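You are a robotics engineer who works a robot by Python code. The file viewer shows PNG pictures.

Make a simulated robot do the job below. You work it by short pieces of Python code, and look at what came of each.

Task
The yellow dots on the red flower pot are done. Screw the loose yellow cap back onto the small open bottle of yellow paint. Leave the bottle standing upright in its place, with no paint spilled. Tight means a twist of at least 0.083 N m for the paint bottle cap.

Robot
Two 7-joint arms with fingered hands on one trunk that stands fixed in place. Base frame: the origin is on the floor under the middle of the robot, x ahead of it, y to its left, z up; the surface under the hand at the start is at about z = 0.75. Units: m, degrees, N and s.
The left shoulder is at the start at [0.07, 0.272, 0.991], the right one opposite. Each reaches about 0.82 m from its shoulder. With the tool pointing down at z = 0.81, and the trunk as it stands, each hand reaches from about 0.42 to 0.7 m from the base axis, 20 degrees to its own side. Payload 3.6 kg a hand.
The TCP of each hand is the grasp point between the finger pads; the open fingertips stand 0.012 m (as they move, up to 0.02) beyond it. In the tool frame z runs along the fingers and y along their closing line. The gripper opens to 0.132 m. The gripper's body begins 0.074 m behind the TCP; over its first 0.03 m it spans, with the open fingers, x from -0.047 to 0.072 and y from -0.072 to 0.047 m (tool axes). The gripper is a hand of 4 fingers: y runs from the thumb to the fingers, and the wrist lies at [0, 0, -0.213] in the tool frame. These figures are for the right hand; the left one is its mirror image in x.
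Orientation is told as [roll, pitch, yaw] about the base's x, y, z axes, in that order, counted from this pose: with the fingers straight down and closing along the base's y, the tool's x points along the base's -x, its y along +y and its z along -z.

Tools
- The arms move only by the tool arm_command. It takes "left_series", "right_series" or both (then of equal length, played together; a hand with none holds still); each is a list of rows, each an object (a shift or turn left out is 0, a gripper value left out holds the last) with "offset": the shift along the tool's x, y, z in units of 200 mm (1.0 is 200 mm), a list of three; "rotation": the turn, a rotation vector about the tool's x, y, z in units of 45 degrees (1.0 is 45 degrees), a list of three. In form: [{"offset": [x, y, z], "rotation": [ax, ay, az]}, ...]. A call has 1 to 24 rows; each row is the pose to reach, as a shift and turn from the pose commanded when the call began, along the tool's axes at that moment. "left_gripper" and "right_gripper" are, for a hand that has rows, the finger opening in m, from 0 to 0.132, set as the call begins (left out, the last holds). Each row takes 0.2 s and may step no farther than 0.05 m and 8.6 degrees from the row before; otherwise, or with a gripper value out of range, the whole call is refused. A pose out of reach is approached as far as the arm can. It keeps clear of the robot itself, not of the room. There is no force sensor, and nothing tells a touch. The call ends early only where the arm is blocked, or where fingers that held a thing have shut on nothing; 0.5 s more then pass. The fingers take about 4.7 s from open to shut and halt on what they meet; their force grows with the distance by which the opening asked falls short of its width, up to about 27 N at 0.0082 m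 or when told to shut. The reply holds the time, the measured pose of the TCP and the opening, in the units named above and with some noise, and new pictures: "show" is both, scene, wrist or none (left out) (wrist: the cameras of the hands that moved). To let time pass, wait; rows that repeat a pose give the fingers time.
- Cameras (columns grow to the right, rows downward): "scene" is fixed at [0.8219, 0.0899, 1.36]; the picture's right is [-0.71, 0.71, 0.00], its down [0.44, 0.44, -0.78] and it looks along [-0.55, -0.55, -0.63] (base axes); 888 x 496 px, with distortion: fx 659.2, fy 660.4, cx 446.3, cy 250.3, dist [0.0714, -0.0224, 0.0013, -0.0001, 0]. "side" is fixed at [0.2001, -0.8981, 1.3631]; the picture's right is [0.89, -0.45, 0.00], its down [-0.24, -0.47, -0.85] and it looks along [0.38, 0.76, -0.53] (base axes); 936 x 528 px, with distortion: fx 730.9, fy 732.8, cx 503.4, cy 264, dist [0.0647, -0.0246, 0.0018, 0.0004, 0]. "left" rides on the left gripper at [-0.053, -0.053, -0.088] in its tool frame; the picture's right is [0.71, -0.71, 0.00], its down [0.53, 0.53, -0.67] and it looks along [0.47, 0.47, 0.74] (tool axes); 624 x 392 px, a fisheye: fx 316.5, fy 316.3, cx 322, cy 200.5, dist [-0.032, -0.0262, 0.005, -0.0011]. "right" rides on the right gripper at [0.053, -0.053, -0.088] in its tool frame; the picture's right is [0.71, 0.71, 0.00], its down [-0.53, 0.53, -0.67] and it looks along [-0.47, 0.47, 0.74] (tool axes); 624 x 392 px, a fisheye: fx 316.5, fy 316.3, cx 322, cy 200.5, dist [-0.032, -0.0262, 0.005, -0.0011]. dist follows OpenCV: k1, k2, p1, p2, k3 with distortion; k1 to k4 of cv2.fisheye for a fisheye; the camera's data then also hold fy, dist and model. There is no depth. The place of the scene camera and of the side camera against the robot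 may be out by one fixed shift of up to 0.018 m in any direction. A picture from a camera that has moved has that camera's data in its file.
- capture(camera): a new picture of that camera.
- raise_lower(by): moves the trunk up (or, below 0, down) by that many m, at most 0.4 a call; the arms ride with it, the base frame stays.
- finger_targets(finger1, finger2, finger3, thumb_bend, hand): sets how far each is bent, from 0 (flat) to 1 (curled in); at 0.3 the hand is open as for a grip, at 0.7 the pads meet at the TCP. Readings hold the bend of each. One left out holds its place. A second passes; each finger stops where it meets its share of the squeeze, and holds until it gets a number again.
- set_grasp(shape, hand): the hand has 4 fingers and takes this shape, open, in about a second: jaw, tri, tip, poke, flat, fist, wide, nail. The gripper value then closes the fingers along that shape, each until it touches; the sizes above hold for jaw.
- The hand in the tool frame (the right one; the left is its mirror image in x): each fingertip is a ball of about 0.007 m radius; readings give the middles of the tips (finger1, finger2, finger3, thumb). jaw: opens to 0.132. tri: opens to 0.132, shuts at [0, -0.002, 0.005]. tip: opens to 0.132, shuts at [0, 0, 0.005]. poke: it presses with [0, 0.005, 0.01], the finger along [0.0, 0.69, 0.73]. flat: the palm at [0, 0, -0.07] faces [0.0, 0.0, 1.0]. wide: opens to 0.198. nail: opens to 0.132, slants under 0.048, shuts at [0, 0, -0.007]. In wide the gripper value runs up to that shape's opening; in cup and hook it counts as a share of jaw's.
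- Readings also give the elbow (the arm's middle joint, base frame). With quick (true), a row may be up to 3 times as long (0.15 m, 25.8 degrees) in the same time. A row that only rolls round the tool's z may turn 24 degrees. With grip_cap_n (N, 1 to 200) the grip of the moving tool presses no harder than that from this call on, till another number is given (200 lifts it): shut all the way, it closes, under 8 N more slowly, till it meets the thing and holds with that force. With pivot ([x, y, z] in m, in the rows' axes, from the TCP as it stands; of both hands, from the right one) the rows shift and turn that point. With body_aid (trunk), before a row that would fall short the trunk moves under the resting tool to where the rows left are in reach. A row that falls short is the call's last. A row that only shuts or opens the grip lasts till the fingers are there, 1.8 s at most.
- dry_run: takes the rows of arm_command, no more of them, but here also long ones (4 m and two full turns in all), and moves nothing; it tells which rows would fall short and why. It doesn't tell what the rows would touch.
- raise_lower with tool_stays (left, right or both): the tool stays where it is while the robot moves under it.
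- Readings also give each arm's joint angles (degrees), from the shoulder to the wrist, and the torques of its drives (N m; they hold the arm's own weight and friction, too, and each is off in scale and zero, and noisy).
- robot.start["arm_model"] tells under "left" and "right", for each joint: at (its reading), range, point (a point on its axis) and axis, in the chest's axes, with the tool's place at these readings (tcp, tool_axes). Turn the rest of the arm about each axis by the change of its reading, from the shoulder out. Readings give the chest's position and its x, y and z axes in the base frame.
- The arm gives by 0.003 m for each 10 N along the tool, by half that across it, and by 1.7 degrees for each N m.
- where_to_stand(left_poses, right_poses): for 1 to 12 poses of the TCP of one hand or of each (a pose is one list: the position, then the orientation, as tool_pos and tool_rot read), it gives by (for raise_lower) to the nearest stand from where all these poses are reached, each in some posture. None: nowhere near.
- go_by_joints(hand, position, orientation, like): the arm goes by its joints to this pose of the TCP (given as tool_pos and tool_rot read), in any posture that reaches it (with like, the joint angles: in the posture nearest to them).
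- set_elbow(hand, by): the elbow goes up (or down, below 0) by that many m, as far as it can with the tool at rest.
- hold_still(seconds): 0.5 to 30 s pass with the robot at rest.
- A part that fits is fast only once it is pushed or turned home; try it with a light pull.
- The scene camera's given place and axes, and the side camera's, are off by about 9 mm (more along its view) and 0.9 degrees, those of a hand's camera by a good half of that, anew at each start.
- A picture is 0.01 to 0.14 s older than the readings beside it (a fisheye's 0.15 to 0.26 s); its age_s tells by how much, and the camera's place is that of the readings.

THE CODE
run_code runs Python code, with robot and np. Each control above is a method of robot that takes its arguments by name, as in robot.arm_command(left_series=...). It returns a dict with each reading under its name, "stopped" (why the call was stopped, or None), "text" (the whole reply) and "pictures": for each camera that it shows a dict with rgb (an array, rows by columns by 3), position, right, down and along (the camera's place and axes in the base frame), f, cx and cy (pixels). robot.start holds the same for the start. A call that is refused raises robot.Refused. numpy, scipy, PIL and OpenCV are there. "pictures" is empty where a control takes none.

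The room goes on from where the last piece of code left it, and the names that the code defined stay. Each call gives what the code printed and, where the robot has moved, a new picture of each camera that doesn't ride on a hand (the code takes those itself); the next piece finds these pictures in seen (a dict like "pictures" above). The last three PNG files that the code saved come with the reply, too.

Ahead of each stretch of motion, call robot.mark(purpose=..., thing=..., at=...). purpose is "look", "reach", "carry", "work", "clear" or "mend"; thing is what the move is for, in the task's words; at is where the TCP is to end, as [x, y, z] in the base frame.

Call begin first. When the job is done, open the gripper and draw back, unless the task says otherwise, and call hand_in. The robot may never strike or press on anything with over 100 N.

Request:
begin()

```text
The code runs in /workdir/runs/start0.
t: 0.0
left_tool_pos: [0.3485, -0.0624, 1.0546]
left_tool_rot: [-0.1, 0.0, 0.0]
left_opening: 0.1319
left_shape: jaw
left_bend: [0.3, 0.3, 0.3, 0.3]
left_fingertips: [[-0.0726, 0.0004, 0.0049], [-0.001, 0.0736, 0.0049], [0.073, 0.0005, 0.0044], [0.0, -0.073, 0.0053]]
left_joint angles: [134.6, 22.8, -65.8, 72.9, -56.7, 105.7, -2.0]
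left_joint torques: [12.65, 4.64, 4.09, -1.68, -0.19, -0.04, -0.09]
left_elbow: [0.3156, 0.2099, 1.1775]
right_tool_pos: [0.3448, -0.4939, 0.9641]
right_tool_rot: [0.0, 0.0, 0.0]
right_opening: 0.132
right_shape: jaw
right_bend: [0.3, 0.3, 0.3, 0.3]
right_fingertips: [[0.0721, -0.0004, 0.0047], [-0.0001, 0.0722, 0.005], [-0.0716, 0.0005, 0.0048], [0.0001, -0.0726, 0.0045]]
right_joint angles: [27.8, 133.0, -14.7, 104.0, -48.1, 87.9, 98.6]
right_joint torques: [4.77, 14.03, 3.98, -4.57, -0.02, -0.11, 0.14]
right_elbow: [0.0559, -0.5147, 1.1671]
trunk travel left (down, up): [-0.239, 0.436]
chest position: [0.0327, -0.0003, 0.9606]
chest axes: [[0.989, 0.0002, -0.1481], [-0.0002, 1.0, 0.0001], [0.1481, 0.0, 0.989]]
at 0 s; pictures: scene, side
```

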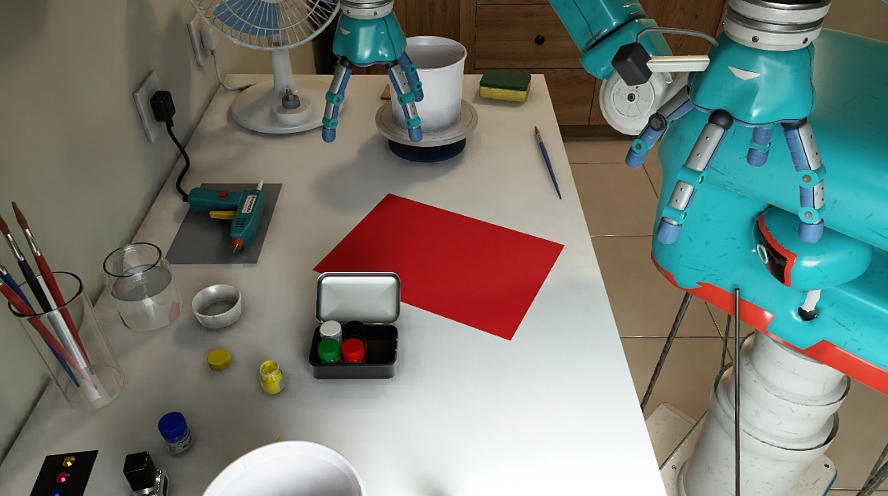

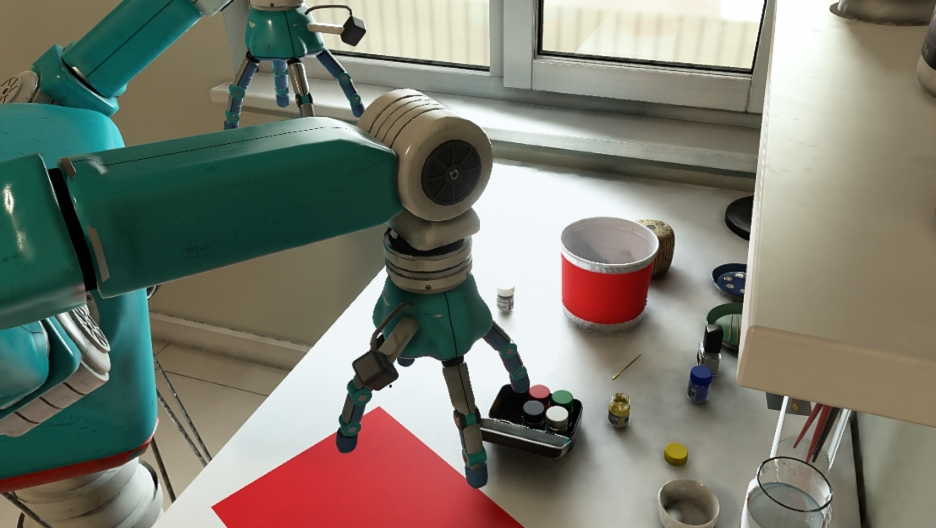

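```python
import numpy as np, cv2
from PIL import Image
print(robot.start.keys())
for k,v in robot.start['pictures'].items():
    print(k,{a:b for a,b in v.items() if a!='rgb'})
print(robot.start['arm_model'])
P=robot.start['pictures']
def crop(p,box,s,name):
    im=Image.fromarray(np.asarray(p['rgb']).astype(np.uint8)).crop(box)
    im=im.resize((im.width*s,im.height*s),Image.BICUBIC); im.save(name)
crop(P['scene'],(190,320,330,420),8,'a.png')
crop(P['side'],(580,370,720,480),8,'b.png')
```

```text
dict_keys(['stopped', 'text', 't', 'left_tool_pos', 'left_tool_rot', 'left_opening', 'left_shape', 'left_bend', 'left_fingertips', 'left_joint angles', 'left_joint torques', 'left_elbow', 'right_tool_pos', 'right_tool_rot', 'right_opening', 'right_shape', 'right_bend', 'right_fingertips', 'right_joint angles', 'right_joint torques', 'right_elbow', 'trunk travel left (down, up)', 'chest position', 'chest axes', 'pictures', 'arm_model'])
scene {'position': array([0.8219, 0.0899, 1.36  ]), 'right': array([-0.7076,  0.7066,  0.    ]), 'down': array([ 0.4427,  0.4433, -0.7795]), 'along': array([-0.5508, -0.5515, -0.6265]), 'f': 659.2, 'cx': 446.3, 'cy': 250.3, 'fy': 660.4, 'dist': array([ 0.0714, -0.0224,  0.0013, -0.0001,  0.    ]), 'model': 'radial', 'age_s': 0.105}
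right {'position': array([ 0.293 , -0.547 ,  1.0518]), 'right': array([-0.7083,  0.7059,  0.0016]), 'down': array([0.5267, 0.5269, 0.667 ]), 'along': array([ 0.47  ,  0.4733, -0.7451]), 'f': 316.5, 'cx': 322.0, 'cy': 200.5, 'fy': 316.3, 'dist': array([-0.032 , -0.0262,  0.005 , -0.0011]), 'model': 'fisheye', 'age_s': 0.235}
left {'position': array([ 0.403 , -0.1168,  1.1432]), 'right': array([-7.069e-01, -7.074e-01,  3.000e-04]), 'down': array([-0.5265,  0.5263,  0.6677]), 'along': array([-0.4725,  0.4718, -0.7444]), 'f': 316.5, 'cx': 322.0, 'cy': 200.5, 'fy': 316.3, 'dist': array([-0.032 , -0.0262,  0.005 , -0.0011]), 'model': 'fisheye', 'age_s': 0.162}
side {'position': array([ 0.2001, -0.8981,  1.3631]), 'right': array([ 0.8928, -0.4504,  0.    ]), 'down': array([-0.237 , -0.4697, -0.8504]), 'along': array([ 0.3831,  0.7592, -0.5261]), 'f': 730.9, 'cx': 503.4, 'cy': 264.0, 'fy': 732.8, 'dist': array([ 0.0647, -0.0246,  0.0018,  0.0004,  0.    ]), 'model': 'radial', 'age_s': 0.126}
{'left': {'at': [134.64, 22.84, -65.8, 72.89, -56.67, 105.7, -2.03], 'range': [[-66.0, 170.0], [-23.0, 147.0], [-147.0, 147.0], [2.0, 144.0], [-164.0, 164.0], [-115.0, 115.0], [-172.0, 172.0]], 'point': [[0.019, 0.2146, 0.0014], [0.0333, 0.2726, 0.0341], [0.0995, 0.262, 0.0994], [0.2475, 0.2091, 0.2538], [0.2686, 0.1257, 0.2978], [0.2674, -0.0628, 0.3512], [0.2756, -0.0628, 0.2968]], 'axis': [[0.0002, -0.9554, -0.2955], [-0.7031, -0.2102, 0.6793], [-0.7076, 0.1125, -0.6976], [0.6701, -0.2064, -0.713], [0.0061, 0.9621, -0.2727], [0.9884, 0.0356, 0.148], [-0.1481, 0.0001, 0.989]], 'slides': [False, False, False, False, False, False, False], 'tcp': [0.2989, -0.0628, 0.1407], 'tool_axes': [[-0.989, -0.0001, -0.1481], [-0.0001, 1.0, -0.0001], [0.1481, -0.0001, -0.989]]}, 'right': {'at': [27.78, 132.95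, -14.67, 104.02, -48.11, 87.89, 98.61], 'range': [[-66.0, 170.0], [-23.0, 147.0], [-147.0, 147.0], [2.0, 144.0], [-164.0, 164.0], [-115.0, 115.0], [-172.0, 172.0]], 'point': [[0.019, -0.2145, 0.0014], [0.0284, -0.2819, 0.0036], [0.0094, -0.3518, 0.0629], [-0.0069, -0.5157, 0.2092], [0.0847, -0.5232, 0.2391], [0.2771, -0.4938, 0.2606], [0.2853, -0.4939, 0.2062]], 'axis': [[-0.0002, -0.9553, 0.2956], [-0.8844, -0.1377, -0.4459], [-0.2031, -0.7467, 0.6334], [-0.1825, 0.6645, 0.7247], [0.9825, 0.1502, 0.1097], [-0.1486, 0.9886, -0.0226], [0.148, -0.0004, -0.989]], 'slides': [False, False, False, False, False, False, False], 'tcp': [0.3086, -0.4939, 0.0501], 'tool_axes': [[-0.989, -0.0007, -0.148], [-0.0006, 1.0, -0.0004], [0.148, -0.0004, -0.989]]}}
at 0 s; pictures: a.png, b.png
```

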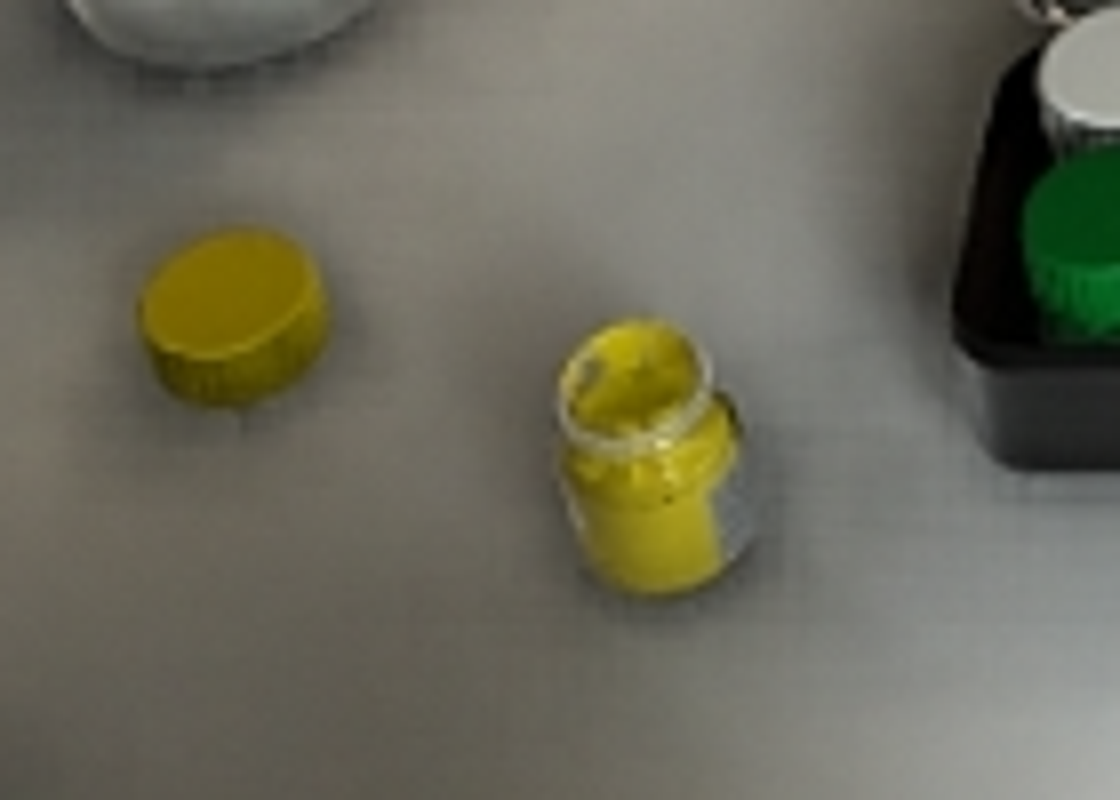

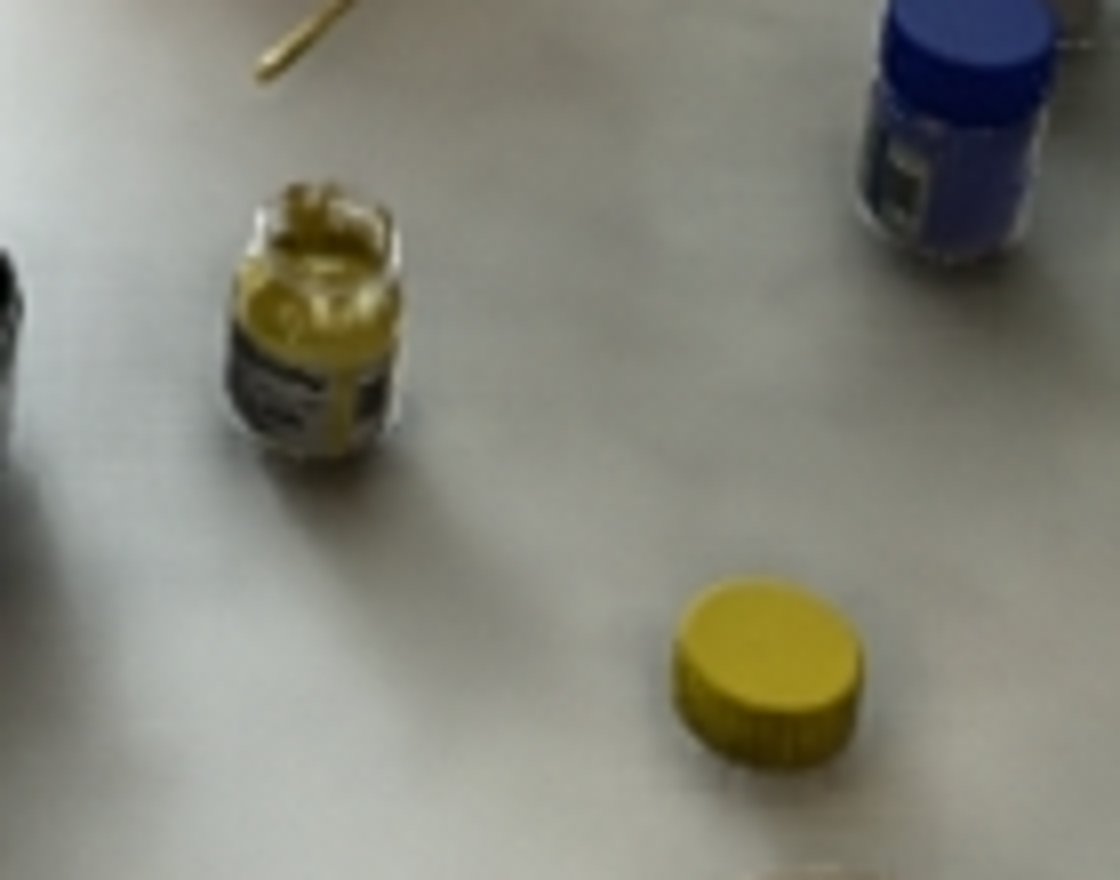

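```python
from scipy.spatial.transform import Rotation as Rot
def Kof(p): return np.array([[p['f'],0,p['cx']],[0,p.get('fy',p['f']),p['cy']],[0,0,1.]])
def Rof(p): return np.array([p['right'],p['down'],p['along']],float).T
def ray(p,uv):
    pt=np.array(uv,float).reshape(1,1,2)
    if p['model']=='fisheye': n=cv2.fisheye.undistortPoints(pt,Kof(p),np.array(p['dist'],float))
    else: n=cv2.undistortPoints(pt,Kof(p),np.array(p['dist'],float))
    d=Rof(p)@np.array([n[0,0,0],n[0,0,1],1.]); return np.array(p['position'],float),d/np.linalg.norm(d)
def proj(p,X):
    X=np.atleast_2d(np.array(X,float)); c=(X-np.array(p['position']))@Rof(p)
    if p['model']=='fisheye':
        r=np.hypot(c[:,0],c[:,1]); th=np.arctan2(r,c[:,2]); k=p['dist']
        td=th*(1+k[0]*th**2+k[1]*th**4+k[2]*th**6+k[3]*th**8)
        s=td/np.maximum(r,1e-9)
        return np.stack([p['f']*c[:,0]*s+p['cx'],p['fy']*c[:,1]*s+p['cy']],1)
    return cv2.projectPoints(c.reshape(-1,1,3),np.zeros(3),np.zeros(3),Kof(p),np.array(p['dist'],float))[0][:,0]
def onz(p,uv,z):
    o,d=ray(p,uv); return o+d*(z-o[2])/d[2]
def tri(obs):
    A=np.zeros((3,3));b=np.zeros(3);rs=[ray(p,uv) for p,uv in obs]
    for o,d in rs:
        M=np.eye(3)-np.outer(d,d);A+=M;b+=M@o
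    X=np.linalg.solve(A,b)
    return X,[np.linalg.norm(np.cross(X-o,d)) for o,d in rs]
np.set_printoptions(precision=4,suppress=True)
S,D=P['scene'],P['side']
def u(box,s,xy): return (box[0]+xy[0]/s-0.5+0.5/s,box[1]+xy[1]/s-0.5+0.5/s)
bs=(190,320);bd=(580,370)
print('cap top',tri([(S,u(bs,8,(230,293))),(D,u(bd,8,(769,645)))]))
print('mouth',tri([(S,u(bs,8,(635,383))),(D,u(bd,8,(328,240)))]))
print('blue top',tri([(S,(171.5,423.5)),(D,(701,372))]))
for n in ['left','right']: Image.fromarray(P[n]['rgb']).resize((1248,784),Image.BICUBIC).save(n+'.png')
Image.fromarray(S['rgb']).resize((1776,992),Image.BICUBIC).save('s.png')
```

```text
cap top (array([ 0.6307, -0.4725,  0.7722]), [np.float64(0.005854641434870029), np.float64(0.005854641434869943)])
mouth (array([ 0.6072, -0.3984,  0.7932]), [np.float64(0.005001853001714291), np.float64(0.005001853001714249)])
blue top (array([ 0.7184, -0.4024,  0.7956]), [np.float64(0.004762690822998139), np.float64(0.004762690822997977)])
at 0 s; pictures: left.png, right.png, s.png
```

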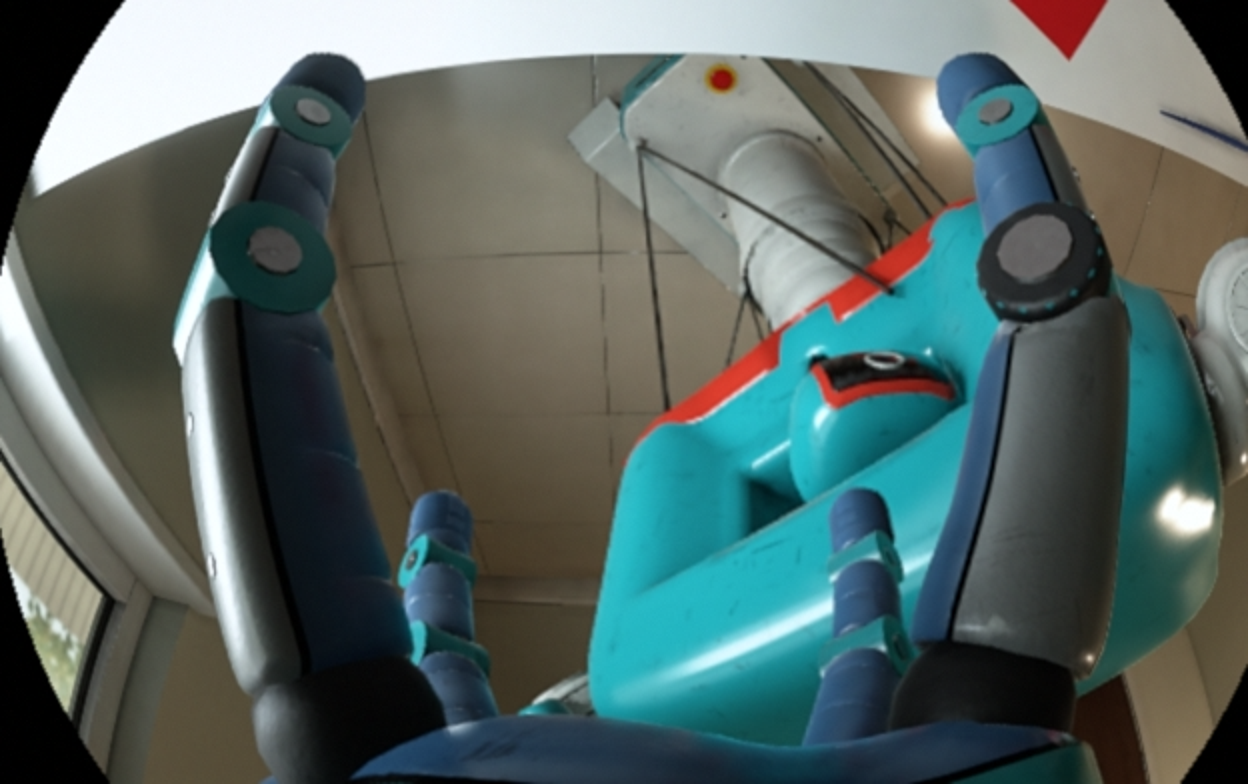

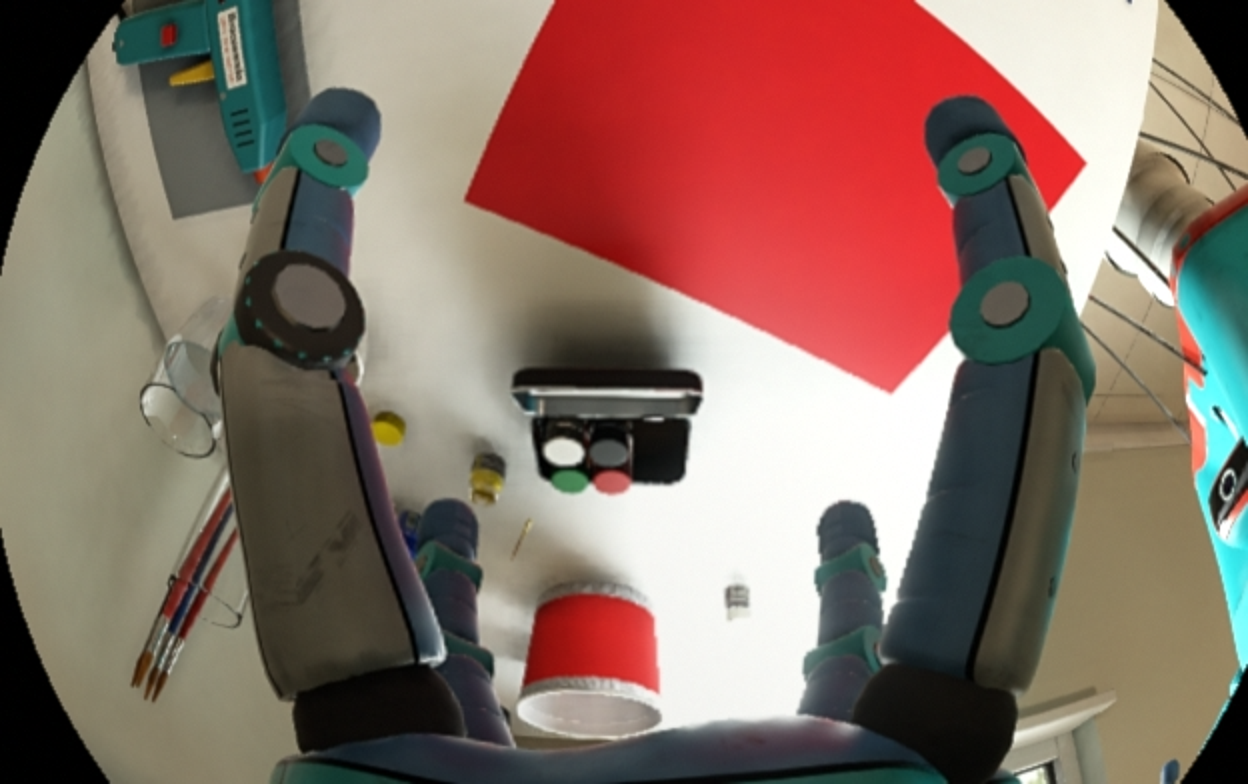

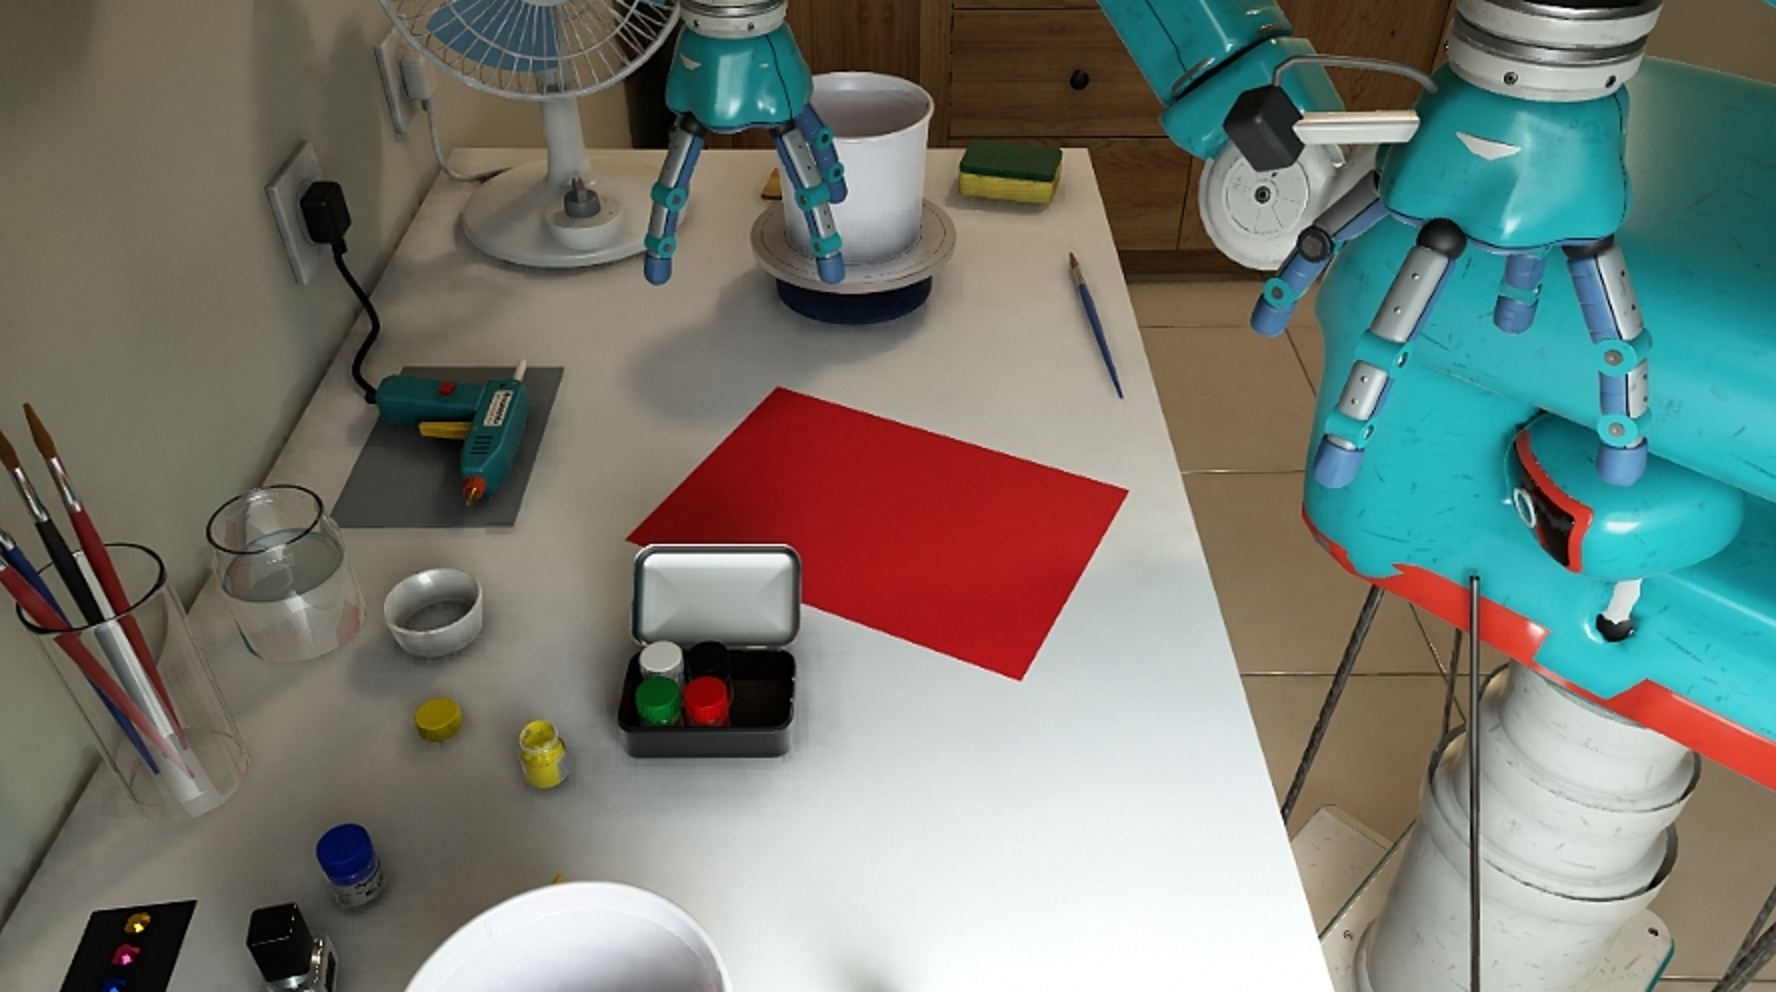

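```python
def topdown(p,z,x0=0.2,x1=1.0,y0=-0.8,y1=0.1,res=0.001):
    xs=np.arange(x1,x0,-res); ys=np.arange(y1,y0,-res)
    X,Y=np.meshgrid(xs,ys,indexing='ij')
    uv=proj(p,np.stack([X.ravel(),Y.ravel(),np.full(X.size,z)],1)).reshape(X.shape+(2,)).astype(np.float32)
    im=cv2.remap(np.asarray(p['rgb']),uv[...,0],uv[...,1],cv2.INTER_CUBIC)
    im=np.ascontiguousarray(im)
    for x in np.arange(np.ceil(x0*10)/10,x1,0.1):
        r=int(round((x1-x)/res)); cv2.line(im,(0,r),(im.shape[1],r),(0,255,255),1); cv2.putText(im,'x%.1f'%x,(2,r-2),0,0.45,(0,0,255),1)
    for y in np.arange(np.ceil(y0*10)/10,y1,0.1):
        c=int(round((y1-y)/res)); cv2.line(im,(c,0),(c,im.shape[0]),(0,255,255),1); cv2.putText(im,'y%.1f'%y,(c+2,12),0,0.45,(0,0,255),1)
    return im
Image.fromarray(np.hstack([topdown(S,0.755),topdown(D,0.755)])).save('td.png')
Image.fromarray(D['rgb']).resize((1872,1056),Image.BICUBIC).save('d.png')
crop(P['right'],(170,170,400,380),5,'r.png')
```

```text
at 0 s; pictures: td.png, d.png, r.png
```

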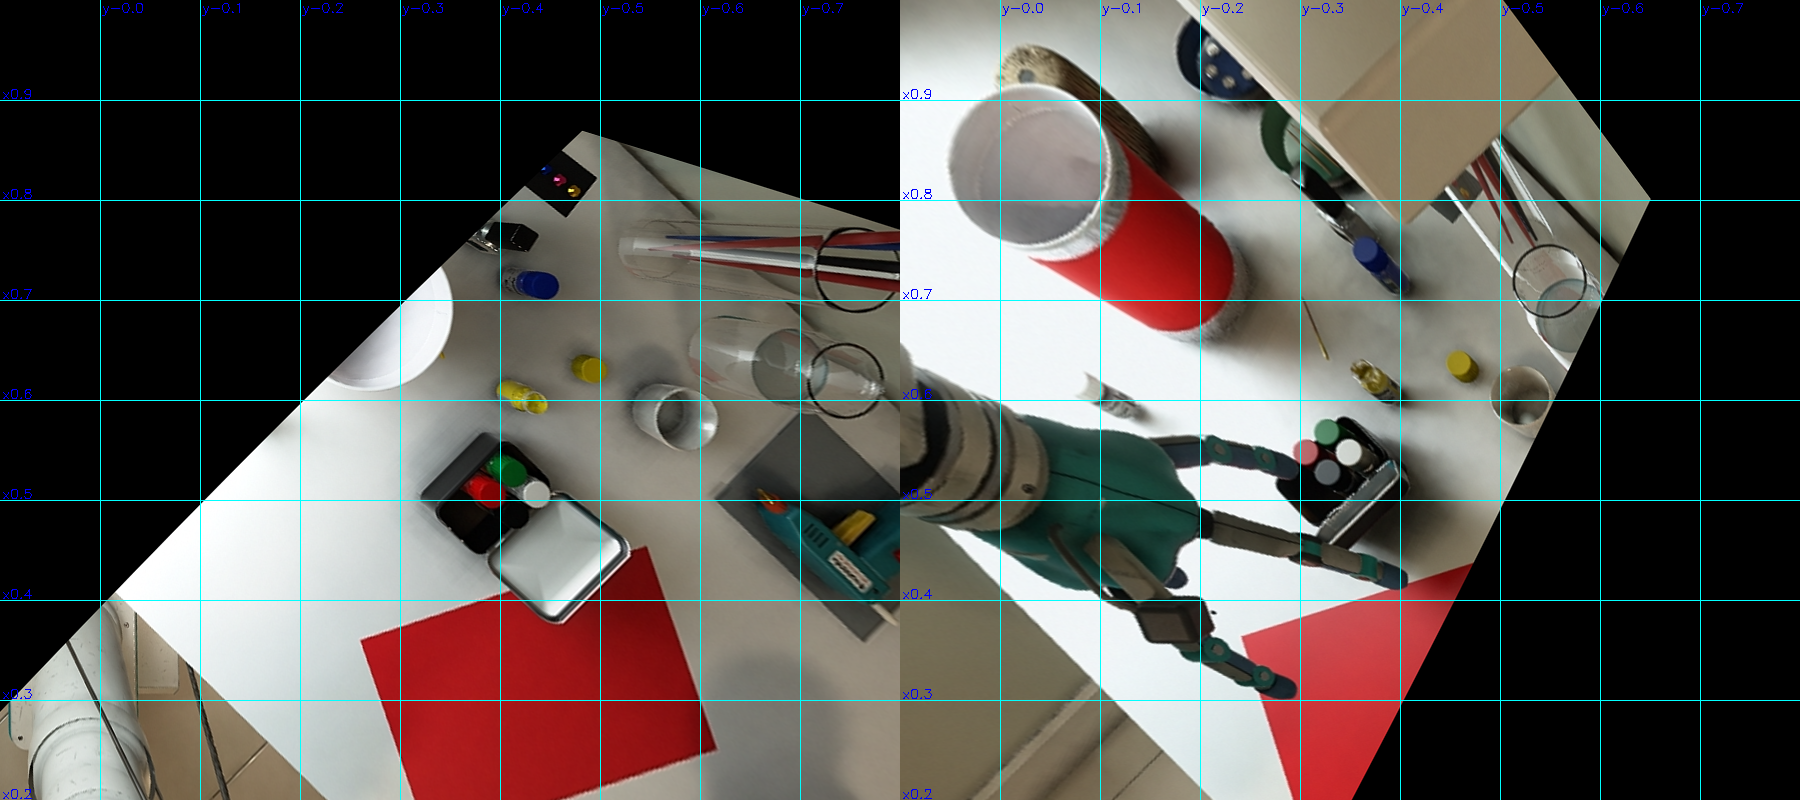

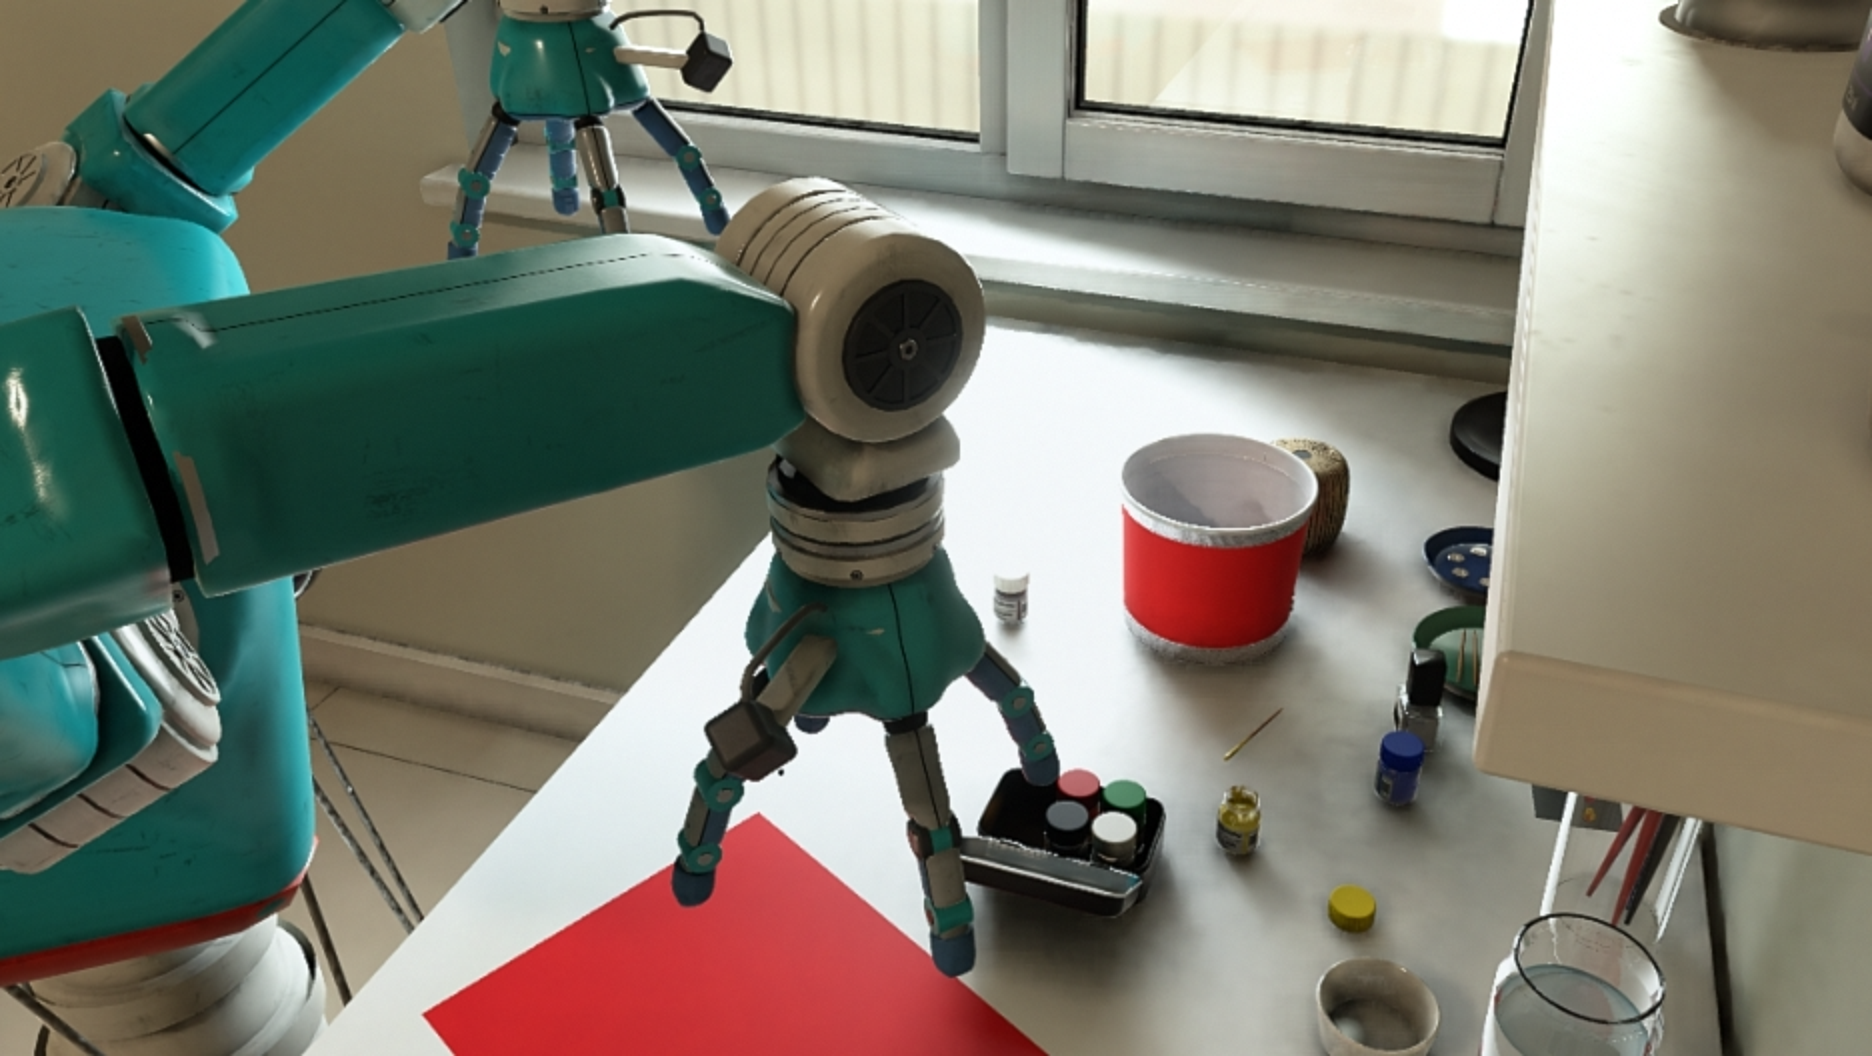

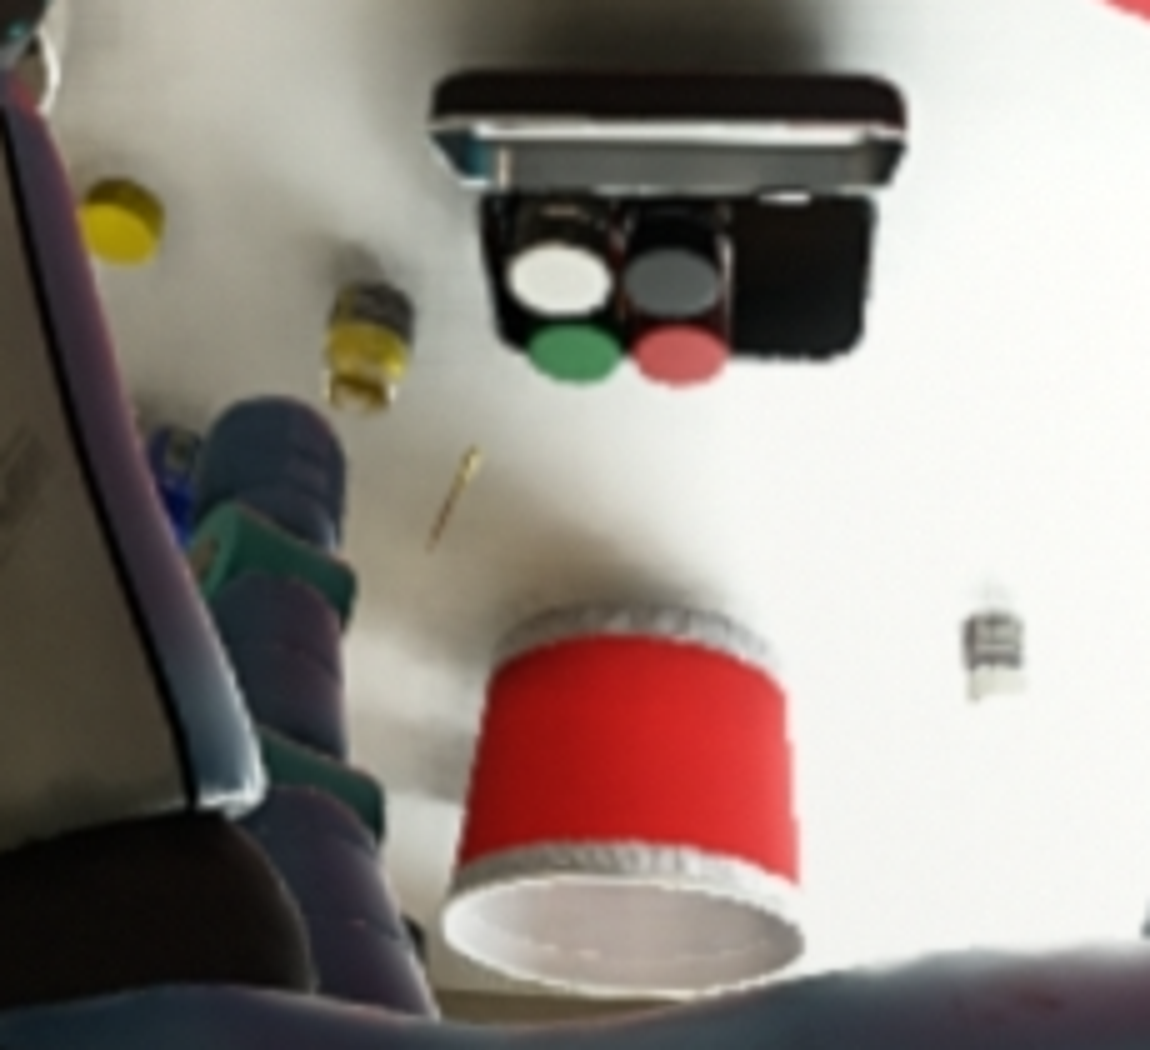

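```python
R0=np.diag([-1.,1,-1])
def Rtool(rpy): return Rot.from_euler('xyz',rpy,degrees=True).as_matrix()@R0
def rpy_of(R): return Rot.from_matrix(R@R0.T).as_euler('xyz',degrees=True)
r=robot.capture(camera='right'); print(r['text']); print(r.keys())
def side_pose(az,pitch,roll=0):
    a,p=np.radians([az,pitch]); z=np.array([np.cos(a)*np.cos(p),np.sin(a)*np.cos(p),-np.sin(p)])
    y=np.array([-np.sin(a),np.cos(a),0]); x=np.cross(y,z)
    return np.array([x,y,z]).T@Rot.from_euler('z',roll,degrees=True).as_matrix()
for az,pi in [(-55,20),(-55,30),(-60,40)]:
    try:
        r=robot.where_to_stand(left_poses=[[0.607,-0.398,0.77]+list(map(float,rpy_of(side_pose(az,pi))))]); print(az,pi,r['text'])
    except Exception as e: print(e)
for pos in [[0.607,-0.398,0.80],[0.63,-0.472,0.77],[0.63,-0.472,0.83],[0.607,-0.398,0.86],[0.607,-0.398,0.90]]:
    r=robot.where_to_stand(right_poses=[pos+[0,0,0]]); print(pos,r['text'])
```

```text
taken
dict_keys(['stopped', 'text', 'taken', 'pictures'])
-55 20 by: None
-55 30 by: None
-60 40 by: None
[0.607, -0.398, 0.8] by: 0.0
[0.63, -0.472, 0.77] by: None
[0.63, -0.472, 0.83] by: None
[0.607, -0.398, 0.86] by: 0.0
[0.607, -0.398, 0.9] by: None
at 0 s; pictures: scene, side
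```

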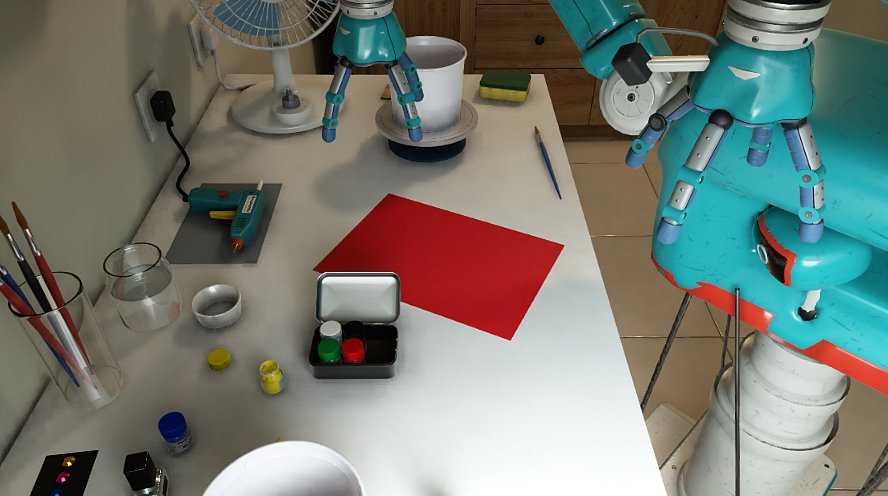

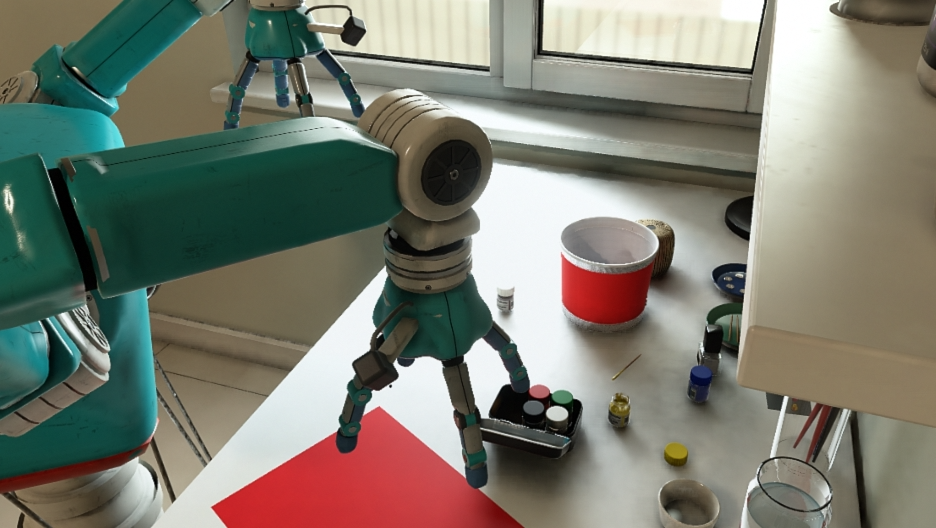

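```python
AM=robot.start['arm_model']; st=robot.start
def fk(hand,q,rd=None,full=False):
    rd=rd or st
    m=AM[hand]; T=np.eye(4); pts=[];axs=[]
    for i in range(7):
        p=np.array(m['point'][i]);a=np.array(m['axis'][i]);a=a/np.linalg.norm(a)
        pts.append(T[:3,:3]@p+T[:3,3]);axs.append(T[:3,:3]@a)
        R=Rot.from_rotvec(a*np.radians(q[i]-m['at'][i])).as_matrix()
        M=np.eye(4);M[:3,:3]=R;M[:3,3]=p-R@p;T=T@M
    C=np.array(rd['chest axes']).T;c=np.array(rd['chest position'])
    pos=C@(T[:3,:3]@np.array(m['tcp'])+T[:3,3])+c; R=C@T[:3,:3]@np.array(m['tool_axes']).T
    if full: return pos,R,np.array([C@p+c for p in pts]),np.array([C@a for a in axs])
    return pos,R
for h in ['left','right']:
    o=fk(h,st[h+'_joint angles'],full=True);print(o[0],o[1],o[2],sep='\n')
def row(p0,Ra,p,R):
    return {'offset':[float(v) for v in Ra.T@(np.array(p)-p0)/0.2],'rotation':[float(v) for v in Rot.from_matrix(Ra.T@R).as_rotvec(degrees=True)/45]}
p0=np.array(st['right_tool_pos']);Ra=Rtool(st['right_tool_rot'])
for pos in [[0.607,-0.398,0.80],[0.63,-0.472,0.77],[0.62,-0.465,0.77],[0.61,-0.465,0.77]]:
    r=robot.dry_run(right_series=[row(p0,Ra,[0.55,-0.45,0.9],Ra),row(p0,Ra,pos,Ra)]);print(pos,r['text'])
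print({k:v for k,v in r.items() if k!='text'})
```

```text
[ 0.3492 -0.0632  1.0551]
[[-1.0001 -0.0005 -0.0003]
 [-0.0005  1.      0.0005]
 [ 0.0003  0.0006 -1.0001]]
[[ 0.0517  0.2143  0.9592]
 [ 0.0706  0.2723  0.9894]
 [ 0.1458  0.2617  1.0441]
 [ 0.3152  0.2087  1.1747]
 [ 0.3426  0.1253  1.2151]
 [ 0.3493 -0.0633  1.2679]
 [ 0.3493 -0.0632  1.2129]]
[ 0.3453 -0.4943  0.9646]
[[-1.     -0.0002 -0.    ]
 [-0.0003  1.     -0.0009]
 [ 0.     -0.0008 -1.    ]]
[[ 0.0517 -0.2148  0.9591]
 [ 0.0614 -0.2822  0.9599]
 [ 0.0513 -0.352   1.0214]
 [ 0.0568 -0.5158  1.1686]
 [ 0.1518 -0.5234  1.1847]
 [ 0.3453 -0.4941  1.1775]
 [ 0.3454 -0.4942  1.1225]]
[0.607, -0.398, 0.8] every row is in reach
right fingertips at the last pose, as now bent (base frame): [[0.534, -0.398, 0.796], [0.606, -0.326, 0.796], [0.678, -0.398, 0.796], [0.607, -0.471, 0.796]]
[0.63, -0.472, 0.77] every row is in reach
right fingertips at the last pose, as now bent (base frame): [[0.558, -0.472, 0.766], [0.629, -0.4, 0.766], [0.702, -0.472, 0.766], [0.63, -0.545, 0.766]]
[0.62, -0.465, 0.77] every row is in reach
right fingertips at the last pose, as now bent (base frame): [[0.548, -0.465, 0.766], [0.619, -0.393, 0.766], [0.692, -0.465, 0.766], [0.62, -0.538, 0.766]]
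[0.61, -0.465, 0.77] every row is in reach
right fingertips at the last pose, as now bent (base frame): [[0.538, -0.465, 0.766], [0.609, -0.393, 0.766], [0.682, -0.465, 0.766], [0.61, -0.538, 0.766]]
{'stopped': None, 'every row is in reach': '', 'right fingertips at the last pose, as now bent (base frame)': [[0.538, -0.465, 0.766], [0.609, -0.393, 0.766], [0.682, -0.465, 0.766], [0.61, -0.538, 0.766]], 'pictures': {}}
at 0 s; pictures: scene, side
```

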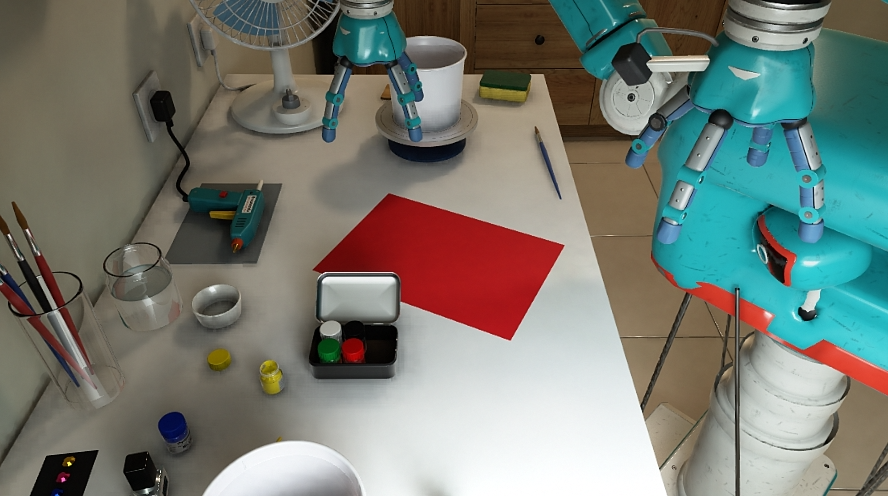

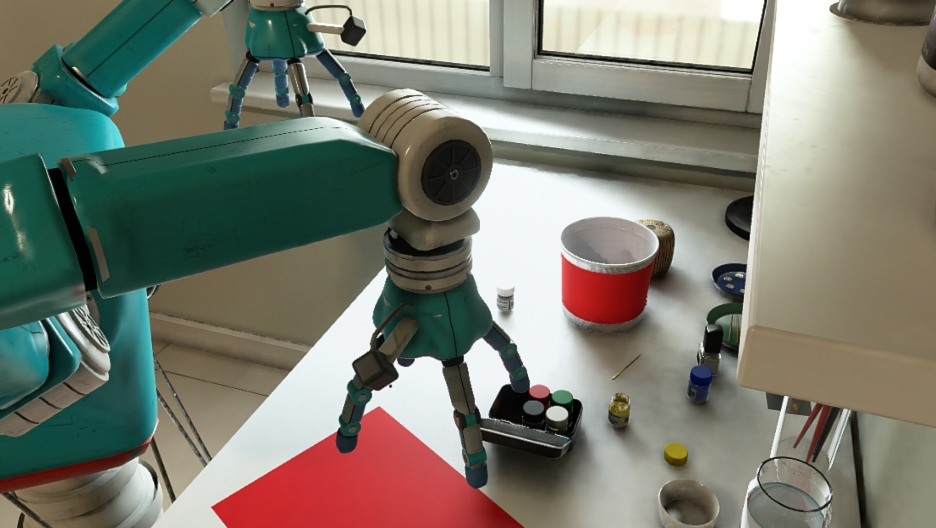

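```python
Rr=P['right']
for z in [1.0,1.05,1.1,1.15,1.2,1.25]:
    a=onz(D,(750,327),z); b=onz(D,(775,0),z)
    o,d=ray(D,(738,385)); t=np.dot((a-o)[:2],d[:2])/np.dot(d[:2],d[:2]); lo=o+t*d
    print(z,'corner',a,'far',b,'thick',round(z-lo[2],3),'front w',round((a[0]-a[1])/2**.5,3),'dir',np.degrees(np.arctan2(*(b-a)[1::-1])).round(1),'scene px',proj(S,lo), proj(S,lo+np.array([1,-1,0])*0.11))
for n,o in {'brush tip1':[(S,(13,202)),(Rr,(68,343))],
 'jar rim':[(S,(132.5,259)),(D,(794,483))],
 'ramekin':[(S,(216.5,300)),(D,(688,503))],
 'potrim':[(D,(609.5,241)),(Rr,(170+625/5,170+935/5))],
 'paperA':[(S,(510.5,340)),(D,(379,406.5)),(Rr,(445.5,196))],
 'paperB':[(S,(564,245)),(D,(211,507)),(Rr,(542.5,81))],
 'green':[(S,(328.5,346.5)),(D,(561.5,397.5)),(Rr,(170+574/5-.5,170+353/5-.5))],
 'lidtop':[(S,(319,273)),(D,(570,441)),(Rr,(170+440/5,170+130/5))],
 'white b':[(D,(505.5,290)),(Rr,(170+998/5,170+700/5))],
 }.items(): print(n,tri(o))
print('wall',onz(S,(10,450),0.755),onz(S,(222,80),0.755))
print('edge',onz(S,(666,495),0.755),onz(S,(544,75),0.755))
for pos in [[0.635,-0.477,0.77],[0.64,-0.48,0.77],[0.63,-0.472,0.81],[0.63,-0.472,0.84]]:
    r=robot.dry_run(right_series=[row(p0,Ra,[0.55,-0.45,0.9],Ra),row(p0,Ra,pos,Ra)]);print(pos,r['text'])
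```

```text
1.0 corner [ 0.6016 -0.5532  1.    ] far [1.49  0.338 1.   ] thick 0.062 front w 0.817 dir 45.1 scene px [[177.2259 202.1054]] [[ 32.0813 201.6283]]
1.05 corner [ 0.5463 -0.6007  1.05  ] far [1.3123 0.1678 1.05  ] thick 0.054 front w 0.811 dir 45.1 scene px [[189.0123 123.2245]] [[ 47.9941 121.8735]]
1.1 corner [ 0.491  -0.6482  1.1   ] far [ 1.1347 -0.0025  1.1   ] thick 0.045 front w 0.806 dir 45.1 scene px [[199.8178  47.9698]] [[62.5512 45.9594]]
1.15 corner [ 0.4357 -0.6957  1.15  ] far [ 0.9571 -0.1727  1.15  ] thick 0.036 front w 0.8 dir 45.1 scene px [[209.8235 -24.1881]] [[ 75.984  -26.6454]]
1.2 corner [ 0.3804 -0.7432  1.2   ] far [ 0.7795 -0.3429  1.2   ] thick 0.028 front w 0.795 dir 45.1 scene px [[219.1856 -93.6195]] [[ 88.5008 -96.3259]]
1.25 corner [ 0.3252 -0.7907  1.25  ] far [ 0.6019 -0.5131  1.25  ] thick 0.019 front w 0.789 dir 45.1 scene px [[ 228.0345 -160.5631]] [[ 100.2819 -163.3421]]
brush tip1 (array([ 0.7388, -0.5634,  0.9901]), [np.float64(0.008969563273543972), np.float64(0.008969563273543747)])
jar rim (array([ 0.6464, -0.6058,  0.8501]), [np.float64(0.007130529784991029), np.float64(0.007130529784990798)])
ramekin (array([ 0.5881, -0.5436,  0.7868]), [np.float64(0.006633737949441269), np.float64(0.0066337379494411566)])
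potrim (array([ 0.7324, -0.1748,  0.8507]), [np.float64(0.0022706183309091055), np.float64(0.002270618330909182)])
paperA (array([ 0.3611, -0.2545,  0.762 ]), [np.float64(0.0034324493749210605), np.float64(0.003103213381626181), np.float64(0.003243109711968539)])
paperB (array([ 0.1695, -0.3193,  0.7675]), [np.float64(0.002227183028312514), np.float64(0.0035586302197007395), np.float64(0.001729007658892927)])
green (array([ 0.5417, -0.3712,  0.7964]), [np.float64(0.007866636914085432), np.float64(0.0034733827013648214), np.float64(0.0065984159050481205)])
lidtop (array([ 0.492 , -0.4534,  0.8242]), [np.float64(0.00724995696996748), np.float64(0.007463882556176611), np.float64(0.013687589969144818)])
white b (array([ 0.6017, -0.1097,  0.7708]), [np.float64(0.0005191539822101196), np.float64(0.0005191539822101039)])
wall [ 0.8453 -0.5298  0.755 ] [ 0.2195 -1.1868  0.755 ]
edge [ 0.4088 -0.0154  0.755 ] [-0.2884 -0.7219  0.755 ]
[0.635, -0.477, 0.77] every row is in reach
right fingertips at the last pose, as now bent (base frame): [[0.563, -0.477, 0.766], [0.634, -0.405, 0.766], [0.707, -0.477, 0.766], [0.635, -0.55, 0.766]]
[0.64, -0.48, 0.77] every row is in reach
right fingertips at the last pose, as now bent (base frame): [[0.568, -0.48, 0.766], [0.639, -0.408, 0.766], [0.712, -0.48, 0.766], [0.64, -0.553, 0.766]]
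[0.63, -0.472, 0.81] every row is in reach
right fingertips at the last pose, as now bent (base frame): [[0.558, -0.472, 0.806], [0.629, -0.4, 0.806], [0.702, -0.472, 0.806], [0.63, -0.545, 0.806]]
[0.63, -0.472, 0.84] every row is in reach
right fingertips at the last pose, as now bent (base frame): [[0.558, -0.472, 0.836], [0.629, -0.4, 0.836], [0.702, -0.472, 0.836], [0.63, -0.545, 0.836]]
at 0 s; pictures: scene, side
```

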